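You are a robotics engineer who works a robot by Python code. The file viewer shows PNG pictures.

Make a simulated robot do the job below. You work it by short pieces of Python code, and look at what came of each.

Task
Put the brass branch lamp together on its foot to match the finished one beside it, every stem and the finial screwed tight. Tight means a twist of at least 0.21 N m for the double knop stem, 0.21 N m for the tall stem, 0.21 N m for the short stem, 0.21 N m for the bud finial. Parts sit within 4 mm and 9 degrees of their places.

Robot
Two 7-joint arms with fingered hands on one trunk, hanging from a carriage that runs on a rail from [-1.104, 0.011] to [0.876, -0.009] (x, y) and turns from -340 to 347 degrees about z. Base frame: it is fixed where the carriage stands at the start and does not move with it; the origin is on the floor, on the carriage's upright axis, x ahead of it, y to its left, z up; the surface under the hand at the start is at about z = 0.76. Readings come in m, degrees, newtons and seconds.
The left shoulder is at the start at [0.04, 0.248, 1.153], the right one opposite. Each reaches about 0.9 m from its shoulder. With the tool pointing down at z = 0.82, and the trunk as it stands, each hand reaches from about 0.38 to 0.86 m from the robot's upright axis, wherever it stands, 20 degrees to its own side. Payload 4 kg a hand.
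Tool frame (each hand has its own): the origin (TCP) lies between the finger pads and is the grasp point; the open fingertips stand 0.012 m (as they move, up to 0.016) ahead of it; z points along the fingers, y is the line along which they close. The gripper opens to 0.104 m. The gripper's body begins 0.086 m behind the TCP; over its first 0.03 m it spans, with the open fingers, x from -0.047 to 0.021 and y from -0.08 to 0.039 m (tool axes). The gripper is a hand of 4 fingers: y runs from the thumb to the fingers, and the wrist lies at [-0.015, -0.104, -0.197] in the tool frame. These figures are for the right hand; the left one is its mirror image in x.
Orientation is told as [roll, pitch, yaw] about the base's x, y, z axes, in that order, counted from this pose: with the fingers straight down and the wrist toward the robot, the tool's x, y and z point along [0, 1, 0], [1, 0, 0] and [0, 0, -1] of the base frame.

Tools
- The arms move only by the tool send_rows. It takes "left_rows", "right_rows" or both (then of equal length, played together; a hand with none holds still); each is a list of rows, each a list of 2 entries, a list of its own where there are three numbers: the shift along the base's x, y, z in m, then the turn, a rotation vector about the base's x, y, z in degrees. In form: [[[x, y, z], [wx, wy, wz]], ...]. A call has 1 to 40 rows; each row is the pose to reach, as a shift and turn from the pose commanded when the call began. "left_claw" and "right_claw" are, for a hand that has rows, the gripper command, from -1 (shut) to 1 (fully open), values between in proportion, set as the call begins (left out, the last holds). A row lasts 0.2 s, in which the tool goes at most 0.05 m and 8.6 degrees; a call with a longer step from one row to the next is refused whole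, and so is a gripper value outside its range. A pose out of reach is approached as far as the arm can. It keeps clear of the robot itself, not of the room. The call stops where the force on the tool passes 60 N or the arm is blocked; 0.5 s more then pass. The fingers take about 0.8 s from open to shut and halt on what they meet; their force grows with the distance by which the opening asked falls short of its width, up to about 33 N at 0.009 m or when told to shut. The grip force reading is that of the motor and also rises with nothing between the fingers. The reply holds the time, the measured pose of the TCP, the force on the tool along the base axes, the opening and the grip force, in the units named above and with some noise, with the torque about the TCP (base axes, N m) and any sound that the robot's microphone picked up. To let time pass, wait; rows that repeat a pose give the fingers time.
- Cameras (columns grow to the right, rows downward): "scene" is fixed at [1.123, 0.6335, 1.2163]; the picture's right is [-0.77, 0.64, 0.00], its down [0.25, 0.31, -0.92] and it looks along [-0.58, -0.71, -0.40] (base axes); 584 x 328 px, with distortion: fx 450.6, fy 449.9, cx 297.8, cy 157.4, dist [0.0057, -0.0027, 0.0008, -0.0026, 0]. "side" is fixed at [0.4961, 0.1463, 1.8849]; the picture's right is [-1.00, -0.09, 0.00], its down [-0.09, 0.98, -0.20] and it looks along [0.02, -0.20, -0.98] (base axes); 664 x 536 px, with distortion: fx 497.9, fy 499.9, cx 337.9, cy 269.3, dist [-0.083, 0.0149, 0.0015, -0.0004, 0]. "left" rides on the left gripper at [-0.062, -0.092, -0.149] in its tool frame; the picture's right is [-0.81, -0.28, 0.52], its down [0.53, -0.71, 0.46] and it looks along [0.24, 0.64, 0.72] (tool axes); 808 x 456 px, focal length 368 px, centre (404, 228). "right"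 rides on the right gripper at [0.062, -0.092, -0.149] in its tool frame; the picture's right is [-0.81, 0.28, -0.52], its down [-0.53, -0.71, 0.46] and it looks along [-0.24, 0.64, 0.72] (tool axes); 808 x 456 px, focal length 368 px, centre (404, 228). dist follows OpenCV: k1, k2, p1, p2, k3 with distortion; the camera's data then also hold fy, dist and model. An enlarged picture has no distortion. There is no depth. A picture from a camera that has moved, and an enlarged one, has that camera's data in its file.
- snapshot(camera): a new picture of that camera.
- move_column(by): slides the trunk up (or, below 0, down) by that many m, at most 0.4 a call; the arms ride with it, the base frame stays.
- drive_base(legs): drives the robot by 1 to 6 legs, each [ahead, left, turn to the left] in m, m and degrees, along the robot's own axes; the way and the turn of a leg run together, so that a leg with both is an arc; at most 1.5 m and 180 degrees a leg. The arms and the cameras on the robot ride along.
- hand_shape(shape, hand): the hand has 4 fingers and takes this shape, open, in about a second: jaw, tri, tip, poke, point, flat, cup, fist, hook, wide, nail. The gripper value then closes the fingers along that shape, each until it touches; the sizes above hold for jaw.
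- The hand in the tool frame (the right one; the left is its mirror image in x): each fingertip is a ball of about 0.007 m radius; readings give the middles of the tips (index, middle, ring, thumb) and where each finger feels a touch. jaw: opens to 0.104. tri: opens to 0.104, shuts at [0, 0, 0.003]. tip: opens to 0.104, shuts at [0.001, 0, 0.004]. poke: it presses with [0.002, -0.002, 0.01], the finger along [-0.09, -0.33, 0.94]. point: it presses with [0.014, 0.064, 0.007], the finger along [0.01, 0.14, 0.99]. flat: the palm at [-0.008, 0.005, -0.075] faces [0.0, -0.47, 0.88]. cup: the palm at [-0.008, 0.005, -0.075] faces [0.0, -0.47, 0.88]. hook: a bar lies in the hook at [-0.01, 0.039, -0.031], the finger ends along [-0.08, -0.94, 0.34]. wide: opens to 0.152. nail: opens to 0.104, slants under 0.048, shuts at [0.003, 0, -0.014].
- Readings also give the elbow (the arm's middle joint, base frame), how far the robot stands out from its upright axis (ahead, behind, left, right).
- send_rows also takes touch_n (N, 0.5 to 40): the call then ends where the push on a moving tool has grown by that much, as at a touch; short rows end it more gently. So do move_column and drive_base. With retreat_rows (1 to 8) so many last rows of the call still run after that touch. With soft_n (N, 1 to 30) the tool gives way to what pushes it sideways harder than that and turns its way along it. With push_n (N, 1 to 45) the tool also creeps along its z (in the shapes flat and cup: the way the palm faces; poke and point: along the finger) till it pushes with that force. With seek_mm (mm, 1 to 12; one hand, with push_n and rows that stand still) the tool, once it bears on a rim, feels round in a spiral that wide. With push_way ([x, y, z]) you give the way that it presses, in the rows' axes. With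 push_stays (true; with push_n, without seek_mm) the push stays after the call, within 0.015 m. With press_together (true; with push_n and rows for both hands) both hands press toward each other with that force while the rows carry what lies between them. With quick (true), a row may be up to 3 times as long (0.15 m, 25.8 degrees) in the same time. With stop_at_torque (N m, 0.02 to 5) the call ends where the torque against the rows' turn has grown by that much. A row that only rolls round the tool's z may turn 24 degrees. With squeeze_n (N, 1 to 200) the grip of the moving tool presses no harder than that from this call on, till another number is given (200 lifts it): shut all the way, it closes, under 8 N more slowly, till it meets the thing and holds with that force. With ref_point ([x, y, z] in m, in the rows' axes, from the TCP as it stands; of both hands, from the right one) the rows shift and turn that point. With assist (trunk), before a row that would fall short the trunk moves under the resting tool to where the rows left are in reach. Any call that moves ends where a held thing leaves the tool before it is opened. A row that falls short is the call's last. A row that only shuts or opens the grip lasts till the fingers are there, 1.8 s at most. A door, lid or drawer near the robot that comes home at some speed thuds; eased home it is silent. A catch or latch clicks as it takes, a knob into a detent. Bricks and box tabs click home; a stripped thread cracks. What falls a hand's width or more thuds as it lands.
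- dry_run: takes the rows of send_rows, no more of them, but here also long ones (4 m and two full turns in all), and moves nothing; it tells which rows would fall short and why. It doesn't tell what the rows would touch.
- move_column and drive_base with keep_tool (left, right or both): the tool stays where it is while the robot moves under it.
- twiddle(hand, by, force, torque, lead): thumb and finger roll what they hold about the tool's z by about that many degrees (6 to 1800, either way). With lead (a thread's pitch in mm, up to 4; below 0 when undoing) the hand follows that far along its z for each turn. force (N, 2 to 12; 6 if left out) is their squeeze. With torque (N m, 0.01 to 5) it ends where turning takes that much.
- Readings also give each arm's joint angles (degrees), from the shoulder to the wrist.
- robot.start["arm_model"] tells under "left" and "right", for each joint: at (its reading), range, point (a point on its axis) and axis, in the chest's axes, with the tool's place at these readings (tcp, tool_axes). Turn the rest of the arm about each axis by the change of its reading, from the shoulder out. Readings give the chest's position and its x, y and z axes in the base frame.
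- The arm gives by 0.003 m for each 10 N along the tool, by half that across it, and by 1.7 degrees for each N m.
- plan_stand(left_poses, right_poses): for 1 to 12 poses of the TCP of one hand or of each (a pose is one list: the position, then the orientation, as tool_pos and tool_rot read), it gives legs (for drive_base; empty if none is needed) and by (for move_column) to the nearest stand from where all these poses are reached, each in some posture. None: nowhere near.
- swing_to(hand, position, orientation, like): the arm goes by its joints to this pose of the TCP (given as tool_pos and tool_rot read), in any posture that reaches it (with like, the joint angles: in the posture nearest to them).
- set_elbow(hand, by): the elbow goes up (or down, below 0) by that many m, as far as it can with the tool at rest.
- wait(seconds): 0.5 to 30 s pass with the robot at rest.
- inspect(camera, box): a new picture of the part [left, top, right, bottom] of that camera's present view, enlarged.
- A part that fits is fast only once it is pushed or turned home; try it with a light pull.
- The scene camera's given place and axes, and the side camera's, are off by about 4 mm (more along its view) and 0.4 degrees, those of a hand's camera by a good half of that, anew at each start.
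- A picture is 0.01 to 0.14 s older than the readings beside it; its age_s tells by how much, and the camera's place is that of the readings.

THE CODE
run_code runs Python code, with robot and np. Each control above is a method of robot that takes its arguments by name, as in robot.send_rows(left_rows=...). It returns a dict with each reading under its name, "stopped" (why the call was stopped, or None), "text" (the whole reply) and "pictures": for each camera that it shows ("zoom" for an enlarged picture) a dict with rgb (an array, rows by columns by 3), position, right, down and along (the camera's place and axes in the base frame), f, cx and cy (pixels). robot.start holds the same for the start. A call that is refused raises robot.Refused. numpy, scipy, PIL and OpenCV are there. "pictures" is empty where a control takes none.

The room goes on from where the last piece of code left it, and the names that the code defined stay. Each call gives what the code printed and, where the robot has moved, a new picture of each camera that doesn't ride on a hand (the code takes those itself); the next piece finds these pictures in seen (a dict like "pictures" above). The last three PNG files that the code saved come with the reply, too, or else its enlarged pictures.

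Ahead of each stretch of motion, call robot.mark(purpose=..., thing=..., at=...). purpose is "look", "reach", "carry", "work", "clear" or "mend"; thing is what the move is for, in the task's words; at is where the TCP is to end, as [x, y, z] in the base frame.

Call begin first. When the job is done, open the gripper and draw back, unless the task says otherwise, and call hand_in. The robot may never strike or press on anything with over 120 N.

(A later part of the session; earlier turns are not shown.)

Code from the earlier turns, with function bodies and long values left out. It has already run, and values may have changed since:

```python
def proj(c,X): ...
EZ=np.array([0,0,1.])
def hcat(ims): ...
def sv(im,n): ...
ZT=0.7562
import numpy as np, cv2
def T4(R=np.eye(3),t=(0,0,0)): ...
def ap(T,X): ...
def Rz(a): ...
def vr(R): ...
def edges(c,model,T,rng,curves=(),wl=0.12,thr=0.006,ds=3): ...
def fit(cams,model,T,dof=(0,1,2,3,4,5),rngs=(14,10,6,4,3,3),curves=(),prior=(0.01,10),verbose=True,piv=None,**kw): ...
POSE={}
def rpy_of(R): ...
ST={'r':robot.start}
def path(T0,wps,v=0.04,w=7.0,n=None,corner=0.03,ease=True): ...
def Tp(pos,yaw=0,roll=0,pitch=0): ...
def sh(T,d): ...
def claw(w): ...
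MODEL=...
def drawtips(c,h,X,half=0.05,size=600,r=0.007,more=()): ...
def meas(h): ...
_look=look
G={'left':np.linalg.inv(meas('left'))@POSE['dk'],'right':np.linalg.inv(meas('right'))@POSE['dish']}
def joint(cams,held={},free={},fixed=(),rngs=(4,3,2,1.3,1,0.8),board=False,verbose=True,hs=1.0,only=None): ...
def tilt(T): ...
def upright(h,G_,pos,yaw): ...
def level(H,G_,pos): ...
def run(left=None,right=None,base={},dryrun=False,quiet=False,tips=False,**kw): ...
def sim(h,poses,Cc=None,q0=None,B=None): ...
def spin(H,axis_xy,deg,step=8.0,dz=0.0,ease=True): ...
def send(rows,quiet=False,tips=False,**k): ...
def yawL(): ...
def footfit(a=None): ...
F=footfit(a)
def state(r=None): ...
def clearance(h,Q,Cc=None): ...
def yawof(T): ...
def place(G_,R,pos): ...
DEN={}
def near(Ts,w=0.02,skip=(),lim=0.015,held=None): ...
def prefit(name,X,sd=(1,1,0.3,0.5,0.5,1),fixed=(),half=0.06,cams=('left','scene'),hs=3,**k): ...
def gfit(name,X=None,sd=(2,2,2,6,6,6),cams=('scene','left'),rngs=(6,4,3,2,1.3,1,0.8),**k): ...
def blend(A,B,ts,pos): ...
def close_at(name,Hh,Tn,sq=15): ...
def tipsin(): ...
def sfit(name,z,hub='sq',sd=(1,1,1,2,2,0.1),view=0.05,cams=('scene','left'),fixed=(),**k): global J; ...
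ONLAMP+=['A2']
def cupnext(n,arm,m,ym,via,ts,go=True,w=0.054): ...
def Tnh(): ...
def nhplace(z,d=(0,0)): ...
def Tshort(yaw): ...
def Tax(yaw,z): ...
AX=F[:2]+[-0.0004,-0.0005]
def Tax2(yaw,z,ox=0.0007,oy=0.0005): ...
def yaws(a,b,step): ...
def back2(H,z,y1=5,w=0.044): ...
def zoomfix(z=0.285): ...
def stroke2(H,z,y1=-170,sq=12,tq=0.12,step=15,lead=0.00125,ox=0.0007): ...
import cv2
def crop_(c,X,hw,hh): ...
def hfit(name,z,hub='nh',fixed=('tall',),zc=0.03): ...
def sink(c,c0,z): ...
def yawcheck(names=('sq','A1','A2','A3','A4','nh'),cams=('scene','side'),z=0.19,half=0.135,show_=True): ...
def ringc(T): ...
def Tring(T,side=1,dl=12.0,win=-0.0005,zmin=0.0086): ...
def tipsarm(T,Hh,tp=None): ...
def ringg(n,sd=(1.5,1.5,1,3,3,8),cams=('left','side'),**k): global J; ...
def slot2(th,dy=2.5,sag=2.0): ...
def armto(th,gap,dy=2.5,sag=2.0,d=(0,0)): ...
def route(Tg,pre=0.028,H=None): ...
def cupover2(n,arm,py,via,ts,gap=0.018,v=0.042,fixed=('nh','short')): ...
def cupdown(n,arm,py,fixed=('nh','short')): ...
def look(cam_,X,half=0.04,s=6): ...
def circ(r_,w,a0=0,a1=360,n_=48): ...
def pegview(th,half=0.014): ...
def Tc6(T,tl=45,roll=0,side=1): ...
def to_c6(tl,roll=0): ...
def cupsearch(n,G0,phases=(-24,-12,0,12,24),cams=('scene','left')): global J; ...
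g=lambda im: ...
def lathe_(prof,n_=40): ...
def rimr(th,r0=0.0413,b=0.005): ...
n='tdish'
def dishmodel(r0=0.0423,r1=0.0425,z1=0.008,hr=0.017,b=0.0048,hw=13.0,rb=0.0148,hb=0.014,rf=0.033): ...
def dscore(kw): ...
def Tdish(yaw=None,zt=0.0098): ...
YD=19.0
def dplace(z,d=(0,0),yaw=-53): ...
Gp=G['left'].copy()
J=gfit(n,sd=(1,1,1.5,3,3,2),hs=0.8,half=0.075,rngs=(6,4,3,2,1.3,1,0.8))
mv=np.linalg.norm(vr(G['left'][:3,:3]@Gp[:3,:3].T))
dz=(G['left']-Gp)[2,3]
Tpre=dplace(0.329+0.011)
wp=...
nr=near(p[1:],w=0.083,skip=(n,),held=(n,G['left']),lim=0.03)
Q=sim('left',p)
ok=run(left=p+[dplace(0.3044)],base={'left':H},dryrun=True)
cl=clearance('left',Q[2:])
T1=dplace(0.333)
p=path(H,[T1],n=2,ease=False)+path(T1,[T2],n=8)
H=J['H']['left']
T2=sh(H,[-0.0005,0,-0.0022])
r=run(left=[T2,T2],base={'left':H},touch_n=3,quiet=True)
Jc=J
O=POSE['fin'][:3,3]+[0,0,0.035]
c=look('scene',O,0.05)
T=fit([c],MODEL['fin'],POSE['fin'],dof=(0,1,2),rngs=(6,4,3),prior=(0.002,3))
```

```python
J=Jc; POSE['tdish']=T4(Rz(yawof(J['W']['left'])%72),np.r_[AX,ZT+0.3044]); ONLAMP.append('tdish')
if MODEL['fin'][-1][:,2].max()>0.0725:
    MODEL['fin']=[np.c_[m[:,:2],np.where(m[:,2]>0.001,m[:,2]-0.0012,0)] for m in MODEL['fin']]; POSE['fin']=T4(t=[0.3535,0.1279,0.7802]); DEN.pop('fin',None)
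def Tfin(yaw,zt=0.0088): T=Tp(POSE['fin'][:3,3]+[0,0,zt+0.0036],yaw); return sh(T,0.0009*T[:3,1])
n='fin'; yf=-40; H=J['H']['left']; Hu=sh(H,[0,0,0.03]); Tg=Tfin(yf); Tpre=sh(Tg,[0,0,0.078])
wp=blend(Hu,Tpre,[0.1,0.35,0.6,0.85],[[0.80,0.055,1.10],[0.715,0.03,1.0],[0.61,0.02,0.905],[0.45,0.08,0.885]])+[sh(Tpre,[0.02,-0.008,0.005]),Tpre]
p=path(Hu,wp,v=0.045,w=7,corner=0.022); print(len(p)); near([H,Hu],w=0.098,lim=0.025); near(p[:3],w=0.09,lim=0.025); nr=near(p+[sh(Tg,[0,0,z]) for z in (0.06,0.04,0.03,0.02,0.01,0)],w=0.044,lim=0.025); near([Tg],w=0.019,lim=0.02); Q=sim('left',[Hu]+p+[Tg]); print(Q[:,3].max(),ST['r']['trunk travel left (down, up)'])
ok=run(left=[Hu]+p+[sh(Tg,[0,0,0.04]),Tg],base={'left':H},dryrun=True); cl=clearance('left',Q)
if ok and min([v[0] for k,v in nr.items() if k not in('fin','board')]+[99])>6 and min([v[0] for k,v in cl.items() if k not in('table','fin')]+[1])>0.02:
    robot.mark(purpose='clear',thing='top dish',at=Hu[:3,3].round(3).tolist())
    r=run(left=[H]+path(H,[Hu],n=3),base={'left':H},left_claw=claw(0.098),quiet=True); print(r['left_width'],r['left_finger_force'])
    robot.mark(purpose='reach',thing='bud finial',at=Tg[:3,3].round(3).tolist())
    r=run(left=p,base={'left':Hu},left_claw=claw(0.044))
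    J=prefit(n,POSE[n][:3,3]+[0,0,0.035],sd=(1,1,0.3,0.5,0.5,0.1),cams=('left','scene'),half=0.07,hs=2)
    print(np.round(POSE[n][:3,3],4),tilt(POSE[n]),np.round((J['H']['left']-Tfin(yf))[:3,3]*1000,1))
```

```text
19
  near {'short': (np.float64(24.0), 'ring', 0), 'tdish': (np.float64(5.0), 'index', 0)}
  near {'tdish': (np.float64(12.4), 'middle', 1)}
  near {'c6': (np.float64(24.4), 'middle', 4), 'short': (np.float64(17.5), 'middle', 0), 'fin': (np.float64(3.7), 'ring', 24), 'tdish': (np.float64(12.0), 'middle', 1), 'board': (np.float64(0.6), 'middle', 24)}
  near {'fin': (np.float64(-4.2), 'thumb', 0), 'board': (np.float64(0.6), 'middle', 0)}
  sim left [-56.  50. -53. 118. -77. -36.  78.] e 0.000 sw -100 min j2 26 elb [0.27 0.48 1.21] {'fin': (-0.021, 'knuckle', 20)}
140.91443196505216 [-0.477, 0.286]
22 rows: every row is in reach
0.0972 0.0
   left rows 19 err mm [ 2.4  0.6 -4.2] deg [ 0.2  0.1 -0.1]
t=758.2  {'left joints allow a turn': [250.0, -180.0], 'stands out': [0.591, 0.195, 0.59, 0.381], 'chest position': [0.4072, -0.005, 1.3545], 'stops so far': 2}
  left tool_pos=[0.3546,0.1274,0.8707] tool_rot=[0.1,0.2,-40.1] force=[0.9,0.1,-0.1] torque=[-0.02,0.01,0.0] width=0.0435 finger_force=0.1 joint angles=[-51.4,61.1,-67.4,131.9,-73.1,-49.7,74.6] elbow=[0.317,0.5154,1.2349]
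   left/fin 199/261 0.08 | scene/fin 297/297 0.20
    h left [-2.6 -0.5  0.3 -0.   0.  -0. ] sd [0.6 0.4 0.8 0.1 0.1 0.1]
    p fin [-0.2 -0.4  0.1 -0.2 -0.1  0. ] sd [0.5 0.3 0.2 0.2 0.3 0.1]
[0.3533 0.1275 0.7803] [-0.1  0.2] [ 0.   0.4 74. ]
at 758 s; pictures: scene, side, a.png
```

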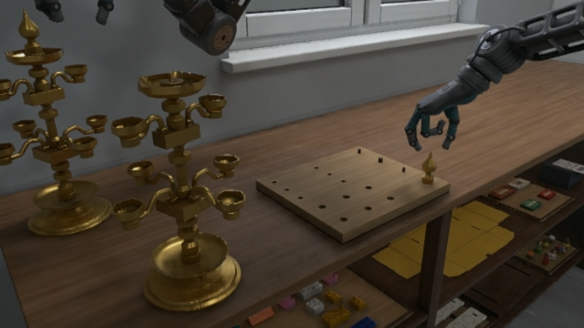

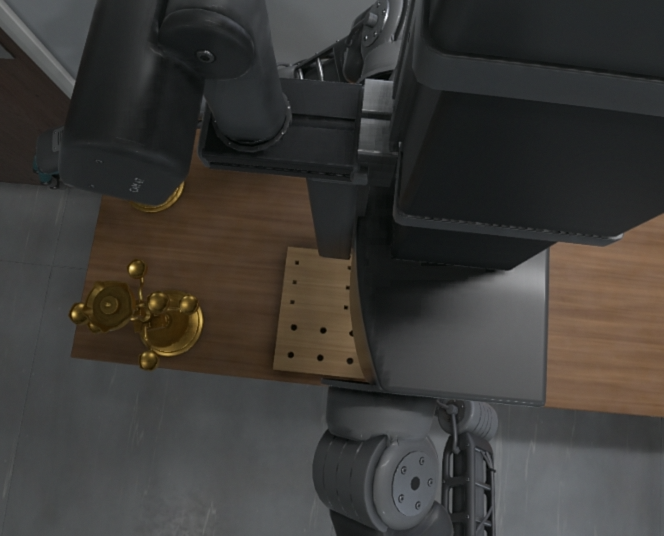

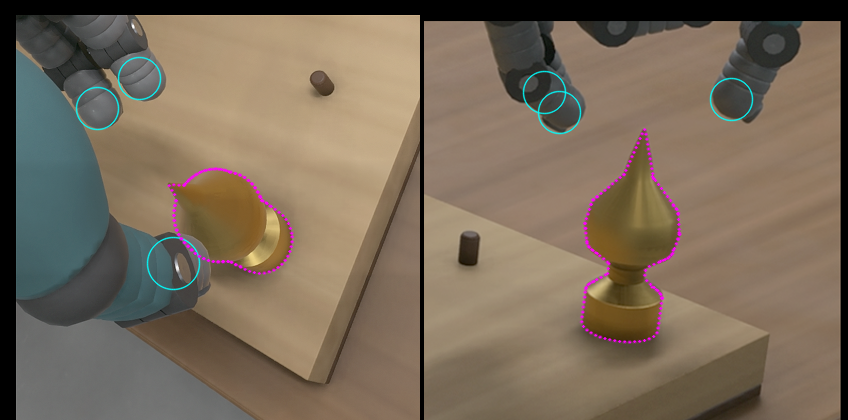

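```python
H=J['H']['left']; Tg=Tfin(yf,zt=0.0098)
r=run(left=path(H,[sh(Tg,[0,0,0.06]),Tg],n=9,corner=0.004),base={'left':H},touch_n=2.5,quiet=True); print(r['stopped'],r['left_force'],r.get('left_touch'))
J=prefit(n,POSE[n][:3,3]+[0,0,0.03],sd=(0.4,0.4,0.15,0.3,0.3,0.1),hs=1.5,cams=('left','scene'),half=0.06); Hh=J['H']['left']; print(np.round((Hh-Tfin(yf))[:3,3]*1000,1))
```

```text
None [0.0, 0.1, 0.7] None
   left/fin 123/264 0.08 | scene/fin 194/297 0.18
    h left [-1.   1.2 -1.1 -0.   0.  -0. ] sd [0.6 0.2 0.9 0.1 0.1 0.1]
    p fin [-0.  -0.1  0.   0.  -0.1  0. ] sd [0.2 0.2 0.1 0.2 0.2 0.1]
[0.1 0.7 1. ]
at 762 s; pictures: scene, side, a.png
```

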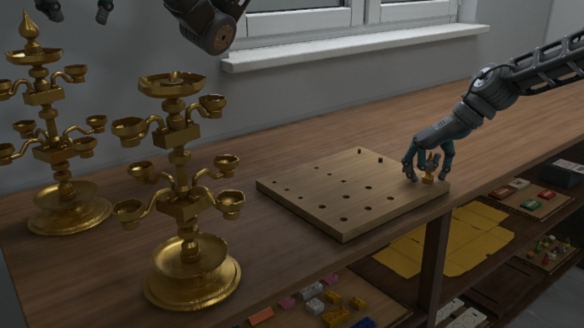

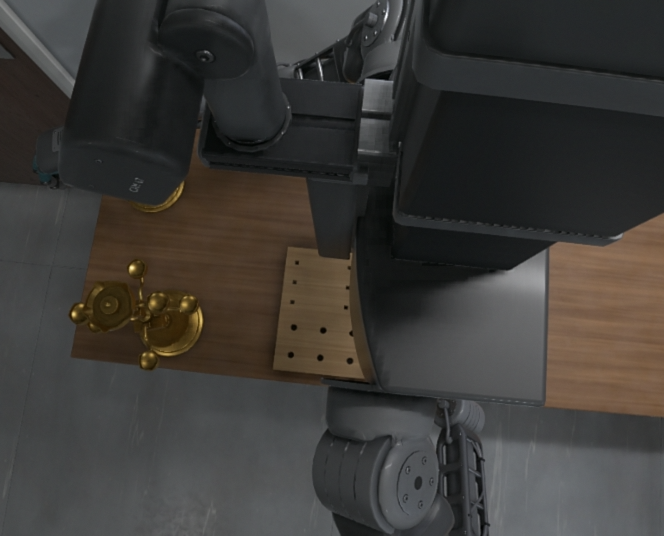

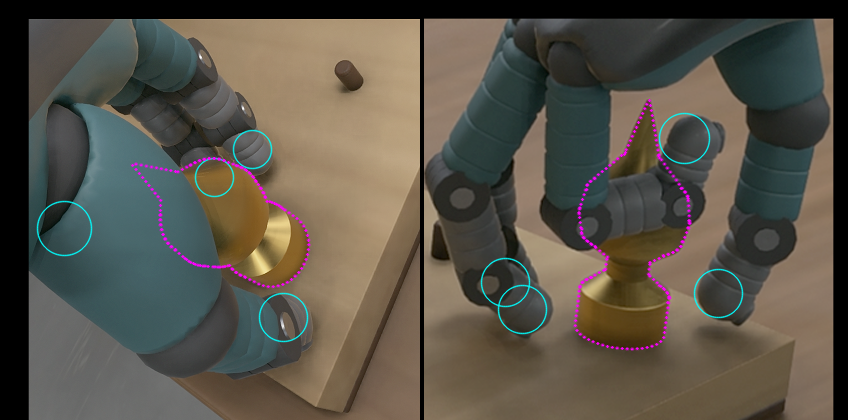

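```python
Tn=Tfin(yf,zt=0.0080)
r=run(left=[Tn,Tn],base={'left':Hh},quiet=True); print(r['left_force'],r.get('left_touch'))
r=close_at(n,Tn,Tn,sq=13)
J=gfit(n,sd=(1,1,1,2,2,0.1),hs=1,half=0.065); tipsin()
```

```text
[-1.0, 0.0, -0.1] None
  close 12.8 0.0144 [-0.32, 0.04, 0.0] [0.0, -0.04, -0.04]
   scene/left 138/297 0.18 | left/left 62/263 0.09
    h left [-0.2  1.3 -1.   0.   0.   0. ] sd [0.8 0.5 0.7 0.1 0.1 0.1]
    g left [ 1.2  0.3  0.   1.4 -0.1 -0. ] sd [0.5 0.2 0.5 0.4 0.6 0.1]
   fin rel F [-531.8   49.9   24.8] tilt [-0.2 -0.8]
   in-hand change: deg [ 0.8  1.1 -0. ] tips [[-8.2, 13.5, 4.0], [9.5, 13.6, 3.5], [-0.7, -17.0, 3.5]] touch [[-5.7, 10.0, 3.8], [7.9, 9.4, 2.4], None, [0.9, -12.5, 1.7]] 12.8
   tips in part [[4.6, -16.4, 7.9], [16.1, -2.9, 8.1], [-13.9, 8.9, 8.0]] part yaw 0.4
at 764 s; pictures: scene, side, a.png
```

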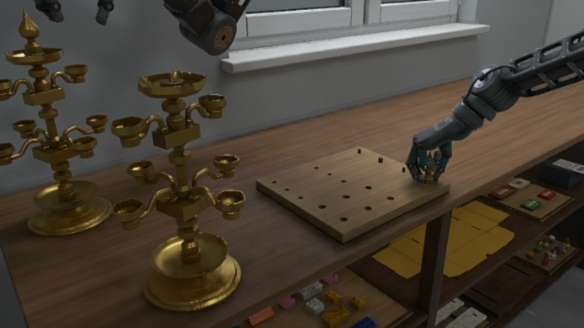

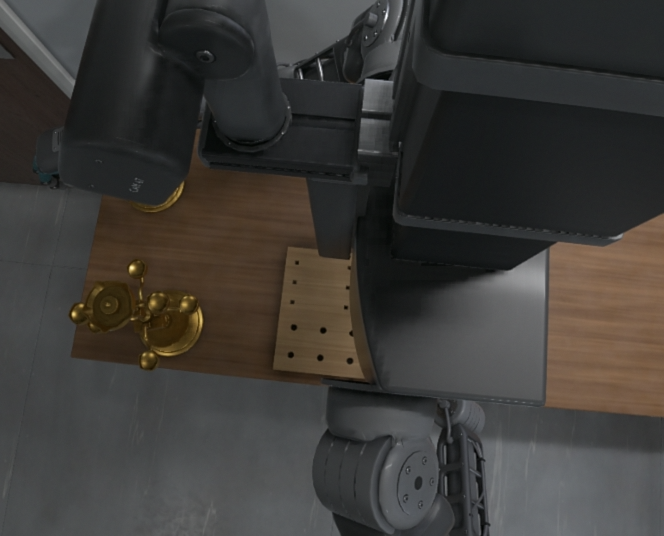

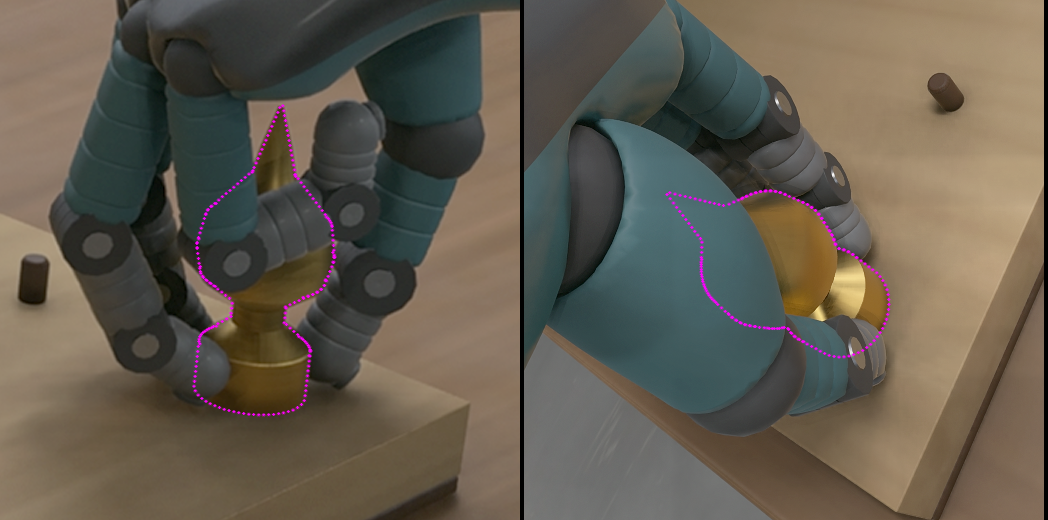

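```python
H=J['H']['left']; Gs=G['left']; y0=0; Tpre=upright('left',Gs,np.r_[AX,ZT+0.329+0.011],y0)
Hu=sh(H,[0,0,0.02]); p0=[sh(H,[0,0,z]) for z in (0.004,0.011,0.022)]
wp=[sh(H,[0,0,0.045])]+blend(H,Tpre,[0.1,0.35,0.6,0.85],[[0.45,0.075,0.865],[0.61,0.02,0.90],[0.715,0.03,1.0],[0.81,0.06,1.122]])+[sh(Tpre,0.012*EZ),Tpre]
p=p0+path(p0[-1],wp,v=0.04,w=7,corner=0.016); print(len(p)); nr=near(p[3:],w=0.018,skip=(n,),held=(n,Gs),lim=0.03); Q=sim('left',p); print(Q[:,3].max())
Qs=sim('left',spin(Tpre,AX,-170),q0=Q[-1])
ok=run(left=p,base={'left':H},dryrun=True); cl=clearance('left',Q[3:])
if ok and min([v_[0] for k,v_ in nr.items()]+[99])>6 and min([v[0] for k,v in cl.items() if k not in('table','short','fin')]+[1])>0.02:
    robot.mark(purpose='carry',thing='bud finial onto the stud',at=upright('left',Gs,np.r_[AX,ZT+0.324],y0)[:3,3].round(3).tolist())
    r=run(left=p,base={'left':H})
    sfit(n,0.35,hub='tdish',sd=(1.5,1.5,1.5,3,3,0.1),fixed=('short',),view=0.06); tipsin(); print(np.round((J['P']['tdish'][:3,3]-F)*1000,1),yawof(J['P']['tdish']))
```

```text
25
  near {'c6': (np.float64(18.9), 'middle', 15), 'short': (np.float64(12.1), 'held', 21), 'tdish': (np.float64(18.7), 'middle', 21)}
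  sim left [  19.    3.  -27.  125.   -6. -107.   26.] e 0.000 sw 11 min j2 3 elb [0.58 0.24 1.06] {'fin': (-0.017, 'knuckle', 0), 'other': (0.046, 'cam/cam', 23)}
141.80061442773956
  sim left [  68.   20.  -65.   76.  101. -115. -108.] e 0.011 sw 64 min j2 4 elb [0.75 0.33 1.25] {}
25 rows: every row is in reach
   left rows 25 err mm [ 2.1  0.9 -1. ] deg [ 0.1 -0.2 -0.2]
t=769.9  {'left joints allow a turn': [240.0, -20.0], 'stands out': [0.591, 0.094, 0.383, 0.381], 'chest position': [0.4057, -0.0044, 1.3554], 'stops so far': 2}
  left tool_pos=[0.8873,0.0767,1.1111] tool_rot=[-1.0,-0.8,-0.2] force=[-0.5,-0.4,-1.4] torque=[-0.01,-0.02,0.02] width=0.0144 finger_force=12.6 joint angles=[25.7,14.3,-33.6,125.3,5.5,-107.0,38.6] elbow=[0.6121,0.3065,1.0815]
   fin rel F [  2.5   2.  339.5] tilt [ 0.9 -1. ]
   in-hand change: deg [ 1.1  0.8 -0. ] tips [[-7.4, 12.2, 3.8], [9.5, 13.6, 3.5], [-0.7, -17.0, 3.5]] touch [[-5.7, 9.1, 3.9], [7.8, 10.1, 3.6], None, [0.5, -12.0, 1.8]] 12.6
   tips in part [[2.3, -14.9, 10.6], [14.2, -2.8, 10.4], [-15.7, 9.0, 9.8]] part yaw 39.8
[ -0.3   1.6 304.2] 18.58892767135749
at 770 s; pictures: scene, side, a.png
```

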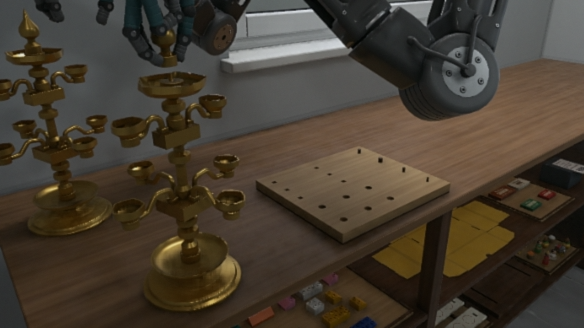

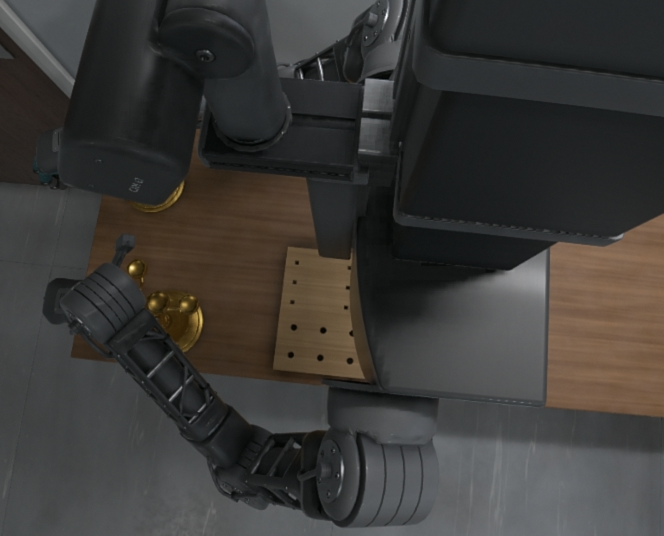

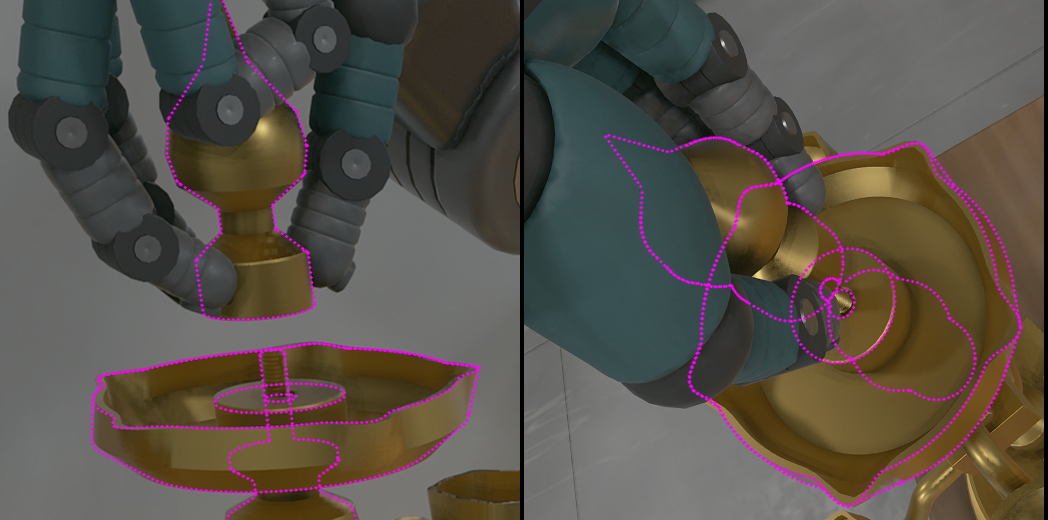

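```python
MODEL['st6']=[lathe_([(0.3184,0.0029),(0.3279,0.0029),(0.3289,0.0021)],24)]; POSE['st6']=T4(t=np.r_[AX,ZT]); POSE['tdish']=J['P']['tdish']
J=joint(J['raw'],held={'left':(MODEL[n],G['left'],(),(1,1,1,2,2,0.1))},free={'tdish':(1,1,0.3,0.3,0.3,2),'st6':(1,1,0.2,0.01,0.01,0.01)},fixed=('short',),hs=2,rngs=(4,3,2,1.3,1,0.8)); G['left']=J['G']['left']
ps=ap(J['P']['st6'],[0,0,0.325]); pd=J['P']['tdish'][:3,3]; pw=J['W']['left'][:3,3]; print(np.round((ps-F)*1000,1),np.round((pd-F)*1000,1),np.round((pw-F)*1000,1),tilt(J['W']['left']))
tgt=0.6*ps[:2]+0.4*pd[:2]; H=J['H']['left']
T1=level(H,G['left'],np.r_[tgt,ZT+0.3315]); T2=level(H,G['left'],np.r_[tgt,ZT+0.3205])
r=run(left=path(H,[T1],n=2,ease=False)+path(T1,[T2],n=5),base={'left':H},touch_n=3.5)
sfit(n,0.34,hub='tdish',sd=(1,1,1.5,3,3,0.1),fixed=('short',),view=0.05); tipsin(); print(np.round((J['P']['tdish'][:3,3]-F)*1000,1),yawof(J['P']['tdish']))
```

```text
scene/left 70/266 0.08 | scene/tdish 586/631 0.18 | scene/st6 37/41 0.25 | scene/short 140/235 0.33 | left/left 28/263 0.03 | left/tdish 387/858 0.15 | left/st6 15/34 0.43 | left/short 35/183 0.27
    h left [-0.7  0.4  3.   0.  -0.   0. ] sd [0.2 0.3 0.4 0.1 0.1 0.1]
    g left [ 0.3 -0.1 -0.3 -0.   0.1 -0. ] sd [0.5 0.3 0.4 0.6 1.1 0.1]
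    p tdish [-0.   0.2  0.   0.1 -0.  -0. ] sd [0.2 0.3 0.1 0.1 0.1 0.3]
    p st6 [ 0.7  0.2  0.  -0.   0.  -0. ] sd [0.3 0.5 0.2 0.  0.  0. ]
[  0.3  -0.3 325. ] [ -0.3   1.9 304.3] [  2.5   2.2 339.6] [ 0.9 -0.9]
   left rows 7 err mm [ 0.8  0.4 -0.5] deg [ 0.1 -0.1  0.1]
t=772.1 STOP: stopped in row 7 (left hand): the force on the tool changed by as much as was asked; the commanded pose now lies on the row's line, as far along as th {'left joints allow a turn': [240.0, -30.0], 'stands out': [0.591, 0.094, 0.391, 0.381], 'chest position': [0.4059, -0.0042, 1.3554], 'stops so far': 2}
  left tool_pos=[0.8847,0.0761,1.0946] tool_rot=[-1.8,-1.9,-0.1] force=[1.8,1.7,0.3] torque=[0.01,-0.04,0.04] width=0.0149 finger_force=13.0 joint angles=[22.5,15.6,-34.3,126.1,4.0,-103.2,39.7] elbow=[0.5973,0.3122,1.0698]
   fin rel F [ -0.1   0.6 322.4] tilt [-0.4 -0.2]
   in-hand change: deg [-0.3  0.1  0. ] tips [[-7.4, 12.2, 3.8], [8.9, 15.1, 4.0], [1.2, -16.6, 2.7]] touch [[-5.7, 8.8, 3.6], [7.7, 11.0, 2.8], None, [1.7, -12.1, 1.9]] 13.0
   tips in part [[1.8, -15.0, 10.4], [14.5, -4.4, 9.7], [-14.7, 10.1, 10.4]] part yaw 39.9
[ -0.4   1.4 304.1] 18.715287529177466
at 773 s; pictures: scene, side, a.png
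```

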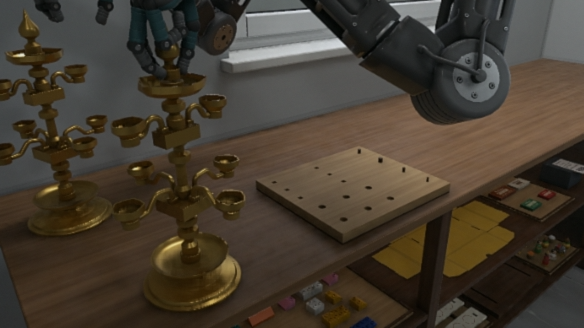

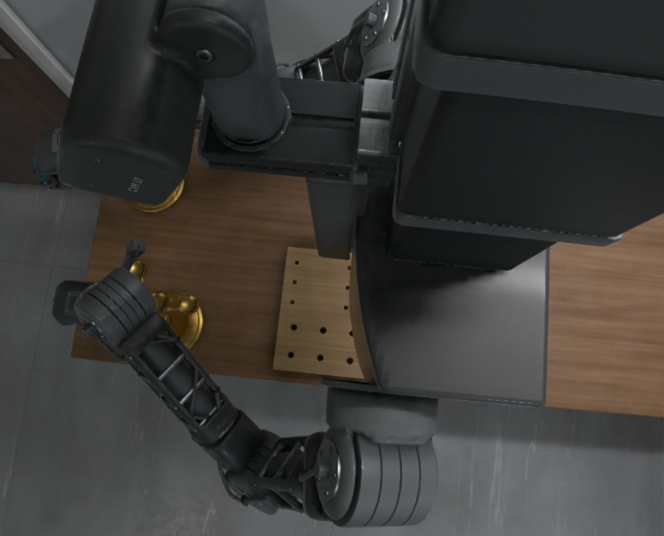

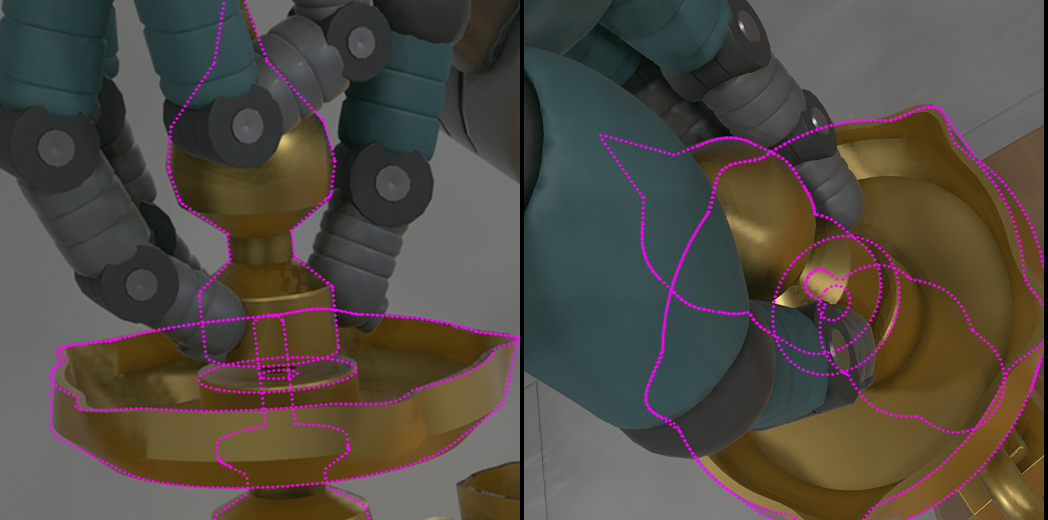

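```python
H=J['H']['left']; ax=J['W']['left'][:2,3]+np.array([1.8,1.7])*0.00015
for dg in (-170,-160,-150):
    p=spin(H,ax,dg,dz=-0.0003)
    if run(left=p,base={'left':H},dryrun=True): break
ZF=[_look('scene',F+[0,0,0.35],0.06,6)]
robot.mark(purpose='work',thing='screw the bud finial down',at=p[-1][:3,3].round(3).tolist())
r=run(left=p,base={'left':H},push_n=2.5,push_way=[0,0,-1])
sfit(n,0.34,hub='tdish',sd=(1,1,1,2,2,0.1),fixed=('short',),view=0.055); tipsin(); print(np.round((J['P']['tdish'][:3,3]-F)*1000,1),yawof(J['P']['tdish']))
```

```text
24 rows: every row is in reach
   left rows 24 err mm [-0.9 -2.6 -2.3] deg [ 0.1  0.1 -0.2]
t=777.9  {'left joints allow a turn': [70.0, -270.0], 'stands out': [0.655, 0.094, 0.414, 0.381], 'chest position': [0.4053, -0.0046, 1.3554], 'stops so far': 2}
  left tool_pos=[0.8853,0.0792,1.0939] tool_rot=[-1.9,-2.0,-170.3] force=[-3.7,-1.8,-0.1] torque=[0.0,0.04,0.03] width=0.0153 finger_force=13.0 joint angles=[69.0,20.1,-68.2,73.9,102.8,-116.4,-109.5] elbow=[0.749,0.3222,1.2536]
   fin rel F [  1.6   4.2 322.2] tilt [-1.2 -2.8]
   in-hand change: deg [ 2.1 -2.7 -0.1] tips [[-9.4, 12.5, 4.1], [7.4, 15.1, 4.8], [-1.1, -16.1, 2.4]] touch [[-7.1, 7.4, 3.1], [7.6, 11.1, 2.6], None, [0.7, -10.5, 2.2]] 13.0
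   tips in part [[3.4, -15.4, 10.3], [16.3, -4.2, 10.0], [-13.2, 9.4, 10.3]] part yaw -130.4
[ -0.3   1.2 304.1] 21.580001322934386
at 778 s; pictures: scene, side, a.png
```

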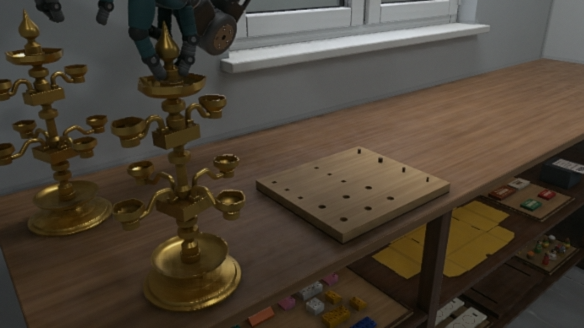

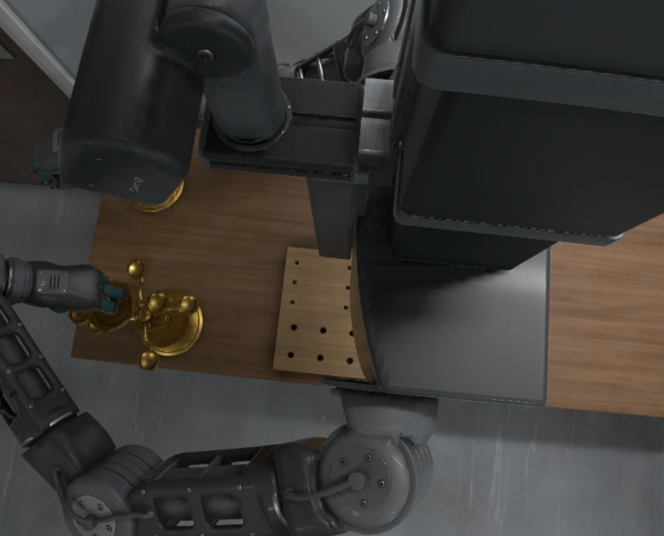

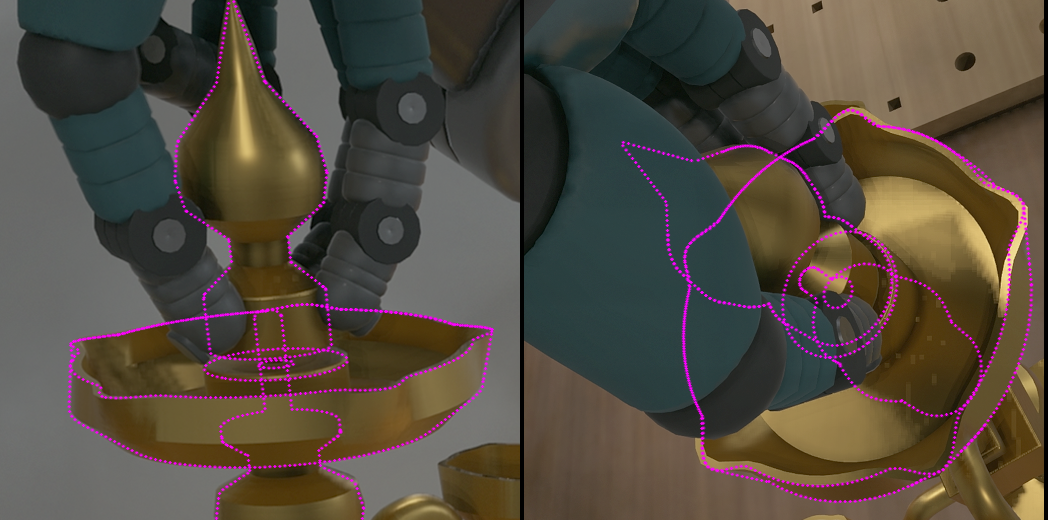

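```python
def hfin(z,hs=2):
    global J
    POSE['fin']=T4(t=np.r_[AX,ZT+z]); X=np.r_[AX,ZT+z+0.03]; cs={c_:look(c_,X,0.06,s={'left':3}.get(c_,6)) for c_ in ('scene','left')}
    J=joint(cs,free={'fin':(0.25,0.25,0.15,0.2,0.2,0.1)},hs=hs,rngs=(7,5,3,2,1.3,1),verbose=False); H=J['H']['left']
    sv(hcat([drawtips(J['C'][c_],'left',X,0.05,size=520,more=[(MODEL['fin'],J['P']['fin'],())]) for c_ in cs]),'a.png')
    print('  hand rel F',np.round((H[:3,3]-F)*1000,1),'meas',np.round((meas('left')[:3,3]-F)*1000,1),'axis in tool',np.round(ap(np.linalg.inv(H),np.r_[AX,H[2,3]-0.0035])*1000,1)[:2],'fin',np.round((J['P']['fin'][:3,3]-F)*1000,1)); return H
def back3(H,z,y1=0,w=0.044,n0=1):
    y0=rpy_of(H[:3,:3])[2]; y0=y0-360 if y0>100 else y0; ya=y0+6*n0
    k=int(np.ceil((y1-ya)/21-0.5))+1; sp=np.r_[np.ones(k-1),0.5]; ys_=ya+(y1-ya)*np.cumsum(sp)/sp.sum()
    p=[H]+path(H,[Tax2(ya,z,0.0002)],n=n0,ease=False)+[Tax2(y,z,0.0002) for y in ys_]
    r=run(left=p,base={'left':H},left_claw=claw(w),quiet=True); print('  back t=%.1f'%r['clock'],r['left_force'],r['left_joint angles'],r['stopped']); return r
def stroke3(H,z,deg=170,sq=11,tq=0.08,step=15,lead=0.001,ox=0.0002):
    y0=rpy_of(H[:3,:3])[2]; ys_=yaws(0,-deg,step); rows=[]
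    for a in np.r_[0,0,ys_]:
        T=Tax2(y0+a,z+lead*a/360,ox); rows.append([(T[:3,3]-H[:3,3]).tolist(),[0,0,float(a)]])
    ya=yawL(); r=send(rows,quiet=True,left_claw=-1,squeeze_n=sq,stop_at_torque=tq); d=(ya-yawL())%360; d=d-360 if d>300 else d
    print('  stroke %.0f'%d); Tz,c_=state(); return r,d,Tz
def zf(): ZF.append(_look('scene',F+[0,0,0.35],0.06,6))
def sinkf(c1,c0,z=0.352):
    k=-np.diff(proj(c0,np.array([F+[0,0,z],F+[0,0,z+0.001]])),axis=0)[0,1]
    a=crop_(c0,F+[0,0,z-0.009],16,26).astype(np.float32).mean(2); b=crop_(c1,F+[0,0,z-0.009],20,56).astype(np.float32).mean(2)
    m=cv2.matchTemplate(b,a,cv2.TM_CCOEFF_NORMED).max(1); j=min(max(m.argmax(),1),len(m)-2); return (j-30+0.5*(m[j-1]-m[j+1])/(m[j-1]-2*m[j]+m[j+1]))/k,m.max()
ZK=0.0358+0.0032; h=0.3220; H=hfin(h)
back3(H,ZT+h+ZK,n0=2); H=hfin(h)
r,d,Tz=stroke3(H,ZT+h+ZK); h-=0.001*d/360; H=hfin(h); ZF=[]; zf()
```

```text
hand rel F [ -1.3  -0.6 334.4] meas [  0.3   1.6 333.4] axis in tool [ 0.1 -1. ] fin [ -0.4  -0.4 321.8]
  back t=782.6 [-0.3, 0.1, -0.1] [68.5, 41.5, -74.5, 125.1, 41.0, -92.7, 77.1] None
  hand rel F [  5.5   4.  357.7] meas [  1.5   2.6 358.7] axis in tool [-4.5 -6. ] fin [ -0.5  -0.4 321.8]
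  stroke 170
  t=786.4 yaw -169.6 F [ 2.7 10.3  0.7] T [0.03, -0.03, 0.07] Taxis 0.05 grip 10.6 ctr [ 5.4  0.7 20. ] tips [[-9.0, 14.5], [8.6, 20.4], [-2.1, -17.8]] pos [ -2.    4.1 362.5]  []
  hand rel F [ -1.1   3.7 362.3] meas [ -2.    4.1 362.5] axis in tool [4.2 0.1] fin [ -0.3  -0.7 321.7]
at 787 s; pictures: scene, side, a.png
```

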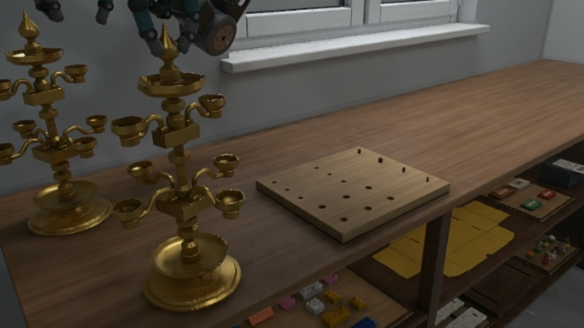

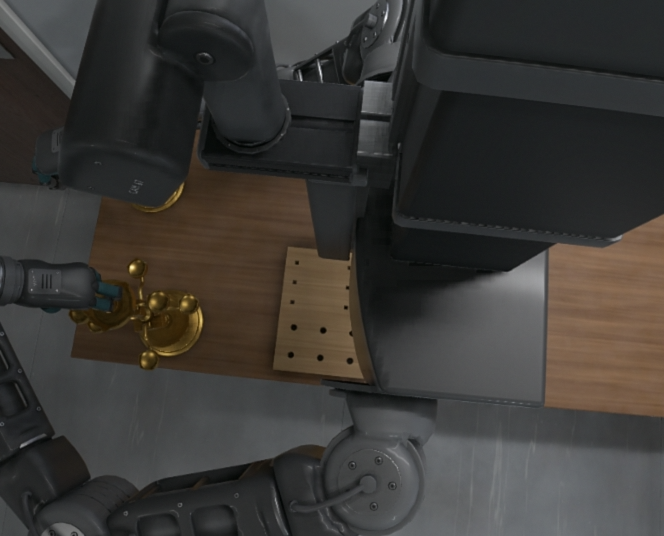

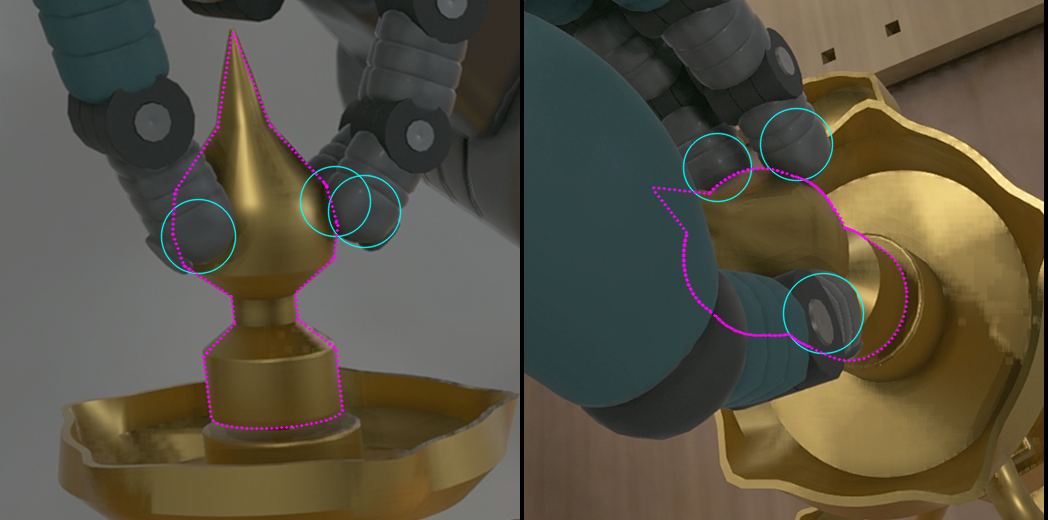

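```python
robot.mark(purpose='mend',thing='re-centre the hand on the bud finial',at=np.r_[AX,ZT+h+ZK].round(3).tolist())
r=run(left=[H,H],base={'left':H},left_claw=claw(0.05),tips=True)
print('foot',np.round((footfit()-F)*1000,1)); H=hfin(h); zf(); print(sinkf(ZF[1],ZF[0]))
Jx=yawcheck(names=('A1','A2','A3','A4','nh','A5','A6','tdish'),cams=('scene',),z=0.24,half=0.15)
```

```text
left rows 2 err mm [-2.1 -1.9  0.7] deg [-0.1 -0.  -0. ]
t=788.6  {'left joints allow a turn': [70.0, -260.0], 'stands out': [0.643, 0.094, 0.432, 0.381], 'chest position': [0.4072, -0.0044, 1.3532], 'stops so far': 2}
  left tool_pos=[0.8818,0.0794,1.1235] tool_rot=[-0.1,0.8,-169.6] force=[-0.3,0.3,0.6] mean force=[0.68,2.67,0.1] torque=[0.01,-0.01,-0.02] width=0.0502 finger_force=0.1 shape=tri fingertips=[[-0.0091,0.0317,0.0036],[0.0093,0.0316,0.004],[0.0241,-0.0071,-0.0566],[0.0,-0.0328,0.0033]] joint angles=[79.7,24.8,-80.0,79.0,113.7,-108.1,-109.0] elbow=[0.7565,0.3483,1.3045]
foot [0.4 1.4 0. ]
  hand rel F [ -1.9   0.8 362.8] meas [ -3.2   1.8 363. ] axis in tool [ 1.5 -1.2] fin [ -0.3  -0.4 321.4]
(np.float64(0.7122692317696078), np.float32(0.9800616))
   A1 [-20.5  -6.5 149.8] yaw -162.8 [-5.3  0. ]
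   A2 [  6.9 -20.3 150.4] yaw -73.8 [-0.7 -6.1]
   A3 [ 19.8   5.9 149.7] yaw 16.6 [5.2 1.1]
   A4 [ -6.   20.1 149.7] yaw 107.3 [-1.6  4.8]
   nh [  0.3   0.5 234.2] yaw 12.9 [ 0.3 -0.3]
   A5 [ 20.8   5.1 254.1] yaw 12.8 [5.  0.6]
   A6 [-20.   -4.7 254.1] yaw -166.8 [-4.9 -0.5]
   tdish [ -0.4   1.1 304.1] yaw 19.0 [-0.2 -0.7]
at 789 s; pictures: scene, side, a.png, b.png
```

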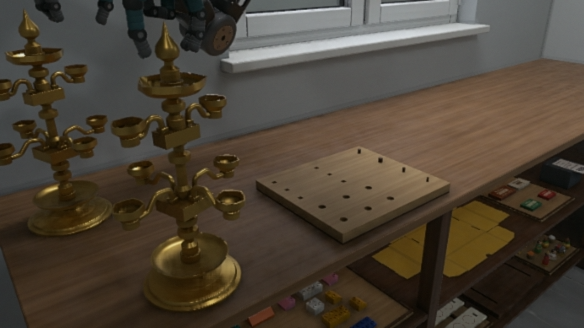

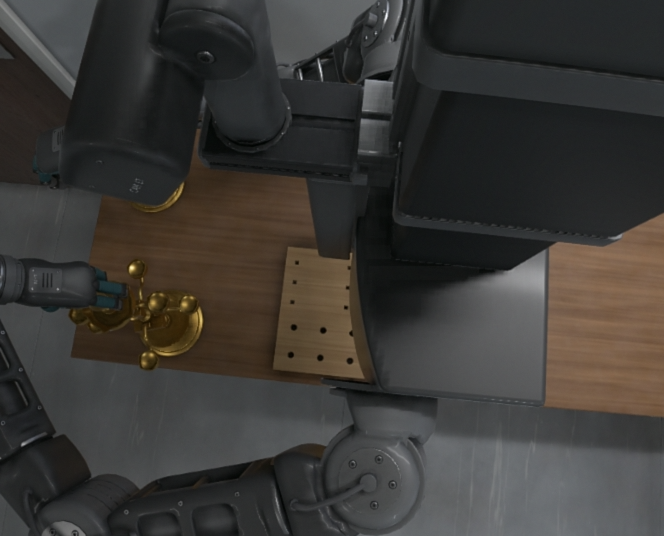

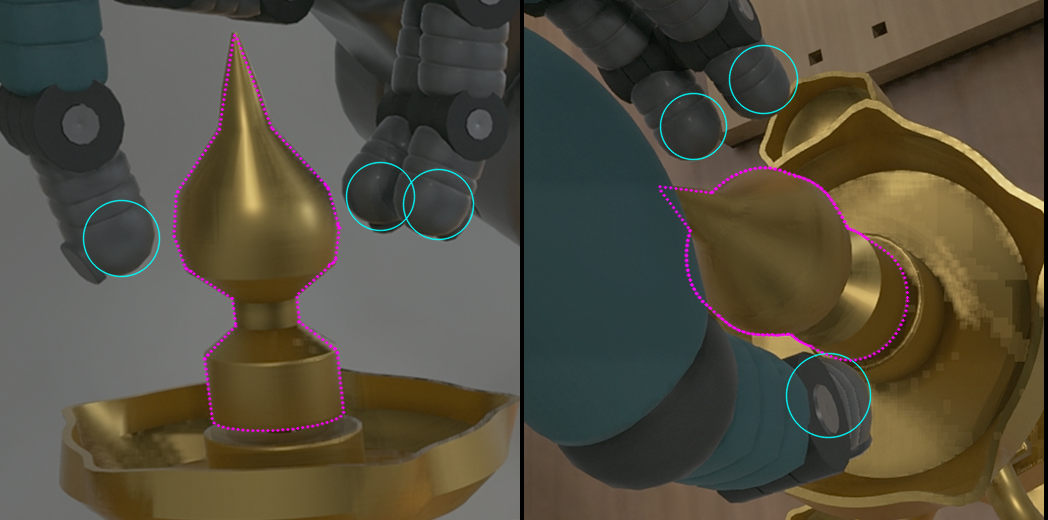

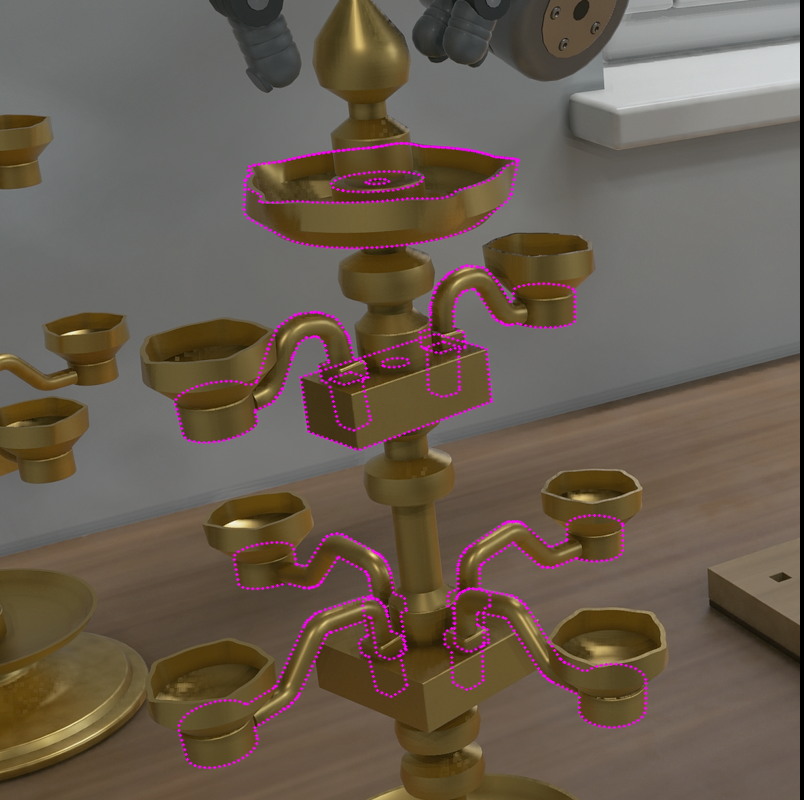

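```python
robot.mark(purpose='work',thing='screw the bud finial down',at=np.r_[AX,ZT+0.3182+ZK].round(3).tolist())
h=0.3214; back3(H,ZT+h+ZK); Hp=Tax2(0,ZT+h+ZK,0.0002); H=hfin(h,hs=1.5); print(np.round((H-Hp)[:3,3]*1000,1))
```

```text
back t=791.8 [0.1, 0.8, -0.3] [76.0, 41.9, -82.0, 125.8, 43.5, -90.0, 81.5] None
  hand rel F [  0.9  -2.3 361.7] meas [ -1.4  -3.2 361.3] axis in tool [ 1.8 -1.4] fin [ -0.4  -0.5 321.3]
[ 0.8 -1.6  1.3]
at 792 s; pictures: scene, side, a.png
```

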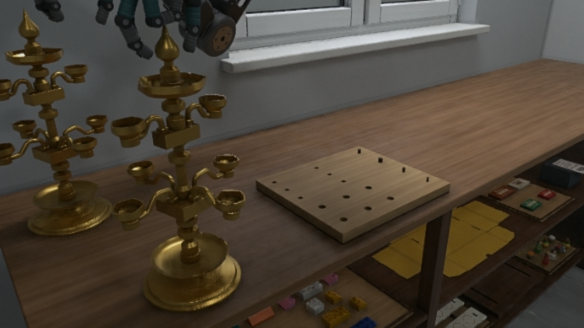

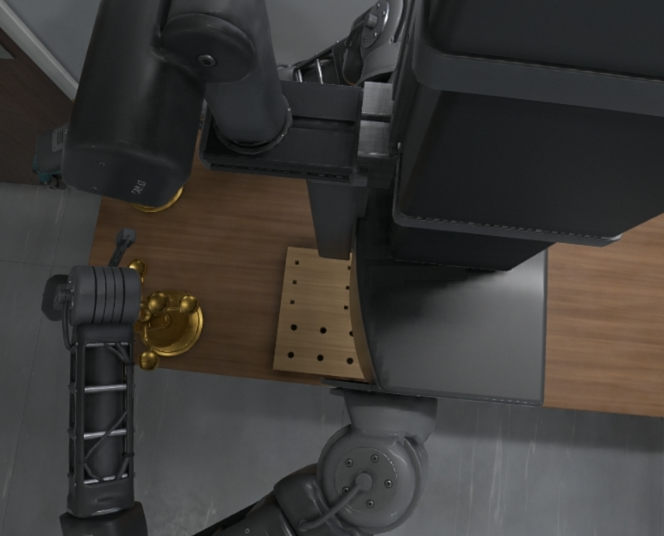

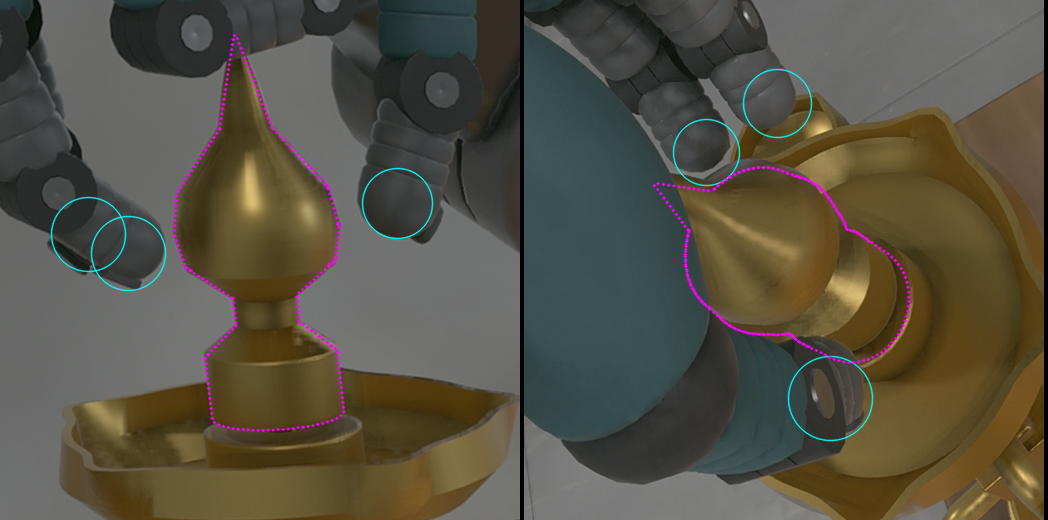

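```python
BULB=[m for m in MODEL['fin'] if m[:,2].min()>0.02]
def hfin(z,show=True):
    X=np.r_[AX,ZT+z+0.03]; c_=look('left',X,0.06,s=3); T0=T4(t=np.r_[AX,ZT+z]); best=[]
    for a,b in ((0,0),(2,0),(-2,0),(0,2),(0,-2)):
        Ti=sh(T0,(a*c_['R'][0]+b*c_['R'][1])*0.001); d=np.zeros(2)
        for rg in (7,5,3,2):
            for _ in range(2):
                X_,uv,N,w=edges(c_,MODEL['fin'],Ti,rg); P=ap(Ti,X_); res=np.sum((uv-proj(c_,P))*N,1); k=c_['f']/((X-c_['pos'])@c_['R'][2]); A=N*k; ww=w/(1+(res/(rg/2))**2)*(X_[:,2]>0.003)
                dd=np.linalg.solve((A*ww[:,None]).T@A+np.eye(2)*1e3,(A*ww[:,None]).T@res); Ti=sh(Ti,dd[0]*c_['R'][0]+dd[1]*c_['R'][1])
        X_,uv,N,w=edges(c_,MODEL['fin'],Ti,3); res=np.sum((uv-proj(c_,ap(Ti,X_)))*N,1); best.append((np.sum(w*np.exp(-(res/1.0)**2)),Ti))
    s_,Tb=max(best,key=lambda b:b[0]); off=(T0-Tb)[:3,3]; H=sh(meas('left'),off)
    if show: sv(drawtips(c_,None,X,0.045,size=520,more=[(MODEL['fin'],Tb,())]),'a.png')
    print('  hand',np.round((H[:3,3]-F)*1000,1),'off',np.round(off*1000,1),'scores',[int(b[0]) for b in best],'axis in tool',np.round(ap(np.linalg.inv(H),np.r_[AX,H[2,3]-0.0035])*1000,1)[:2]); return H
H=hfin(h)
```

```text
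hand [ -1.5  -3.7 361.1] off [-0.1 -0.4 -0.2] scores [107, 105, 111, 58, 41] axis in tool [3.1 1.1]
at 792 s; pictures: a.png
```

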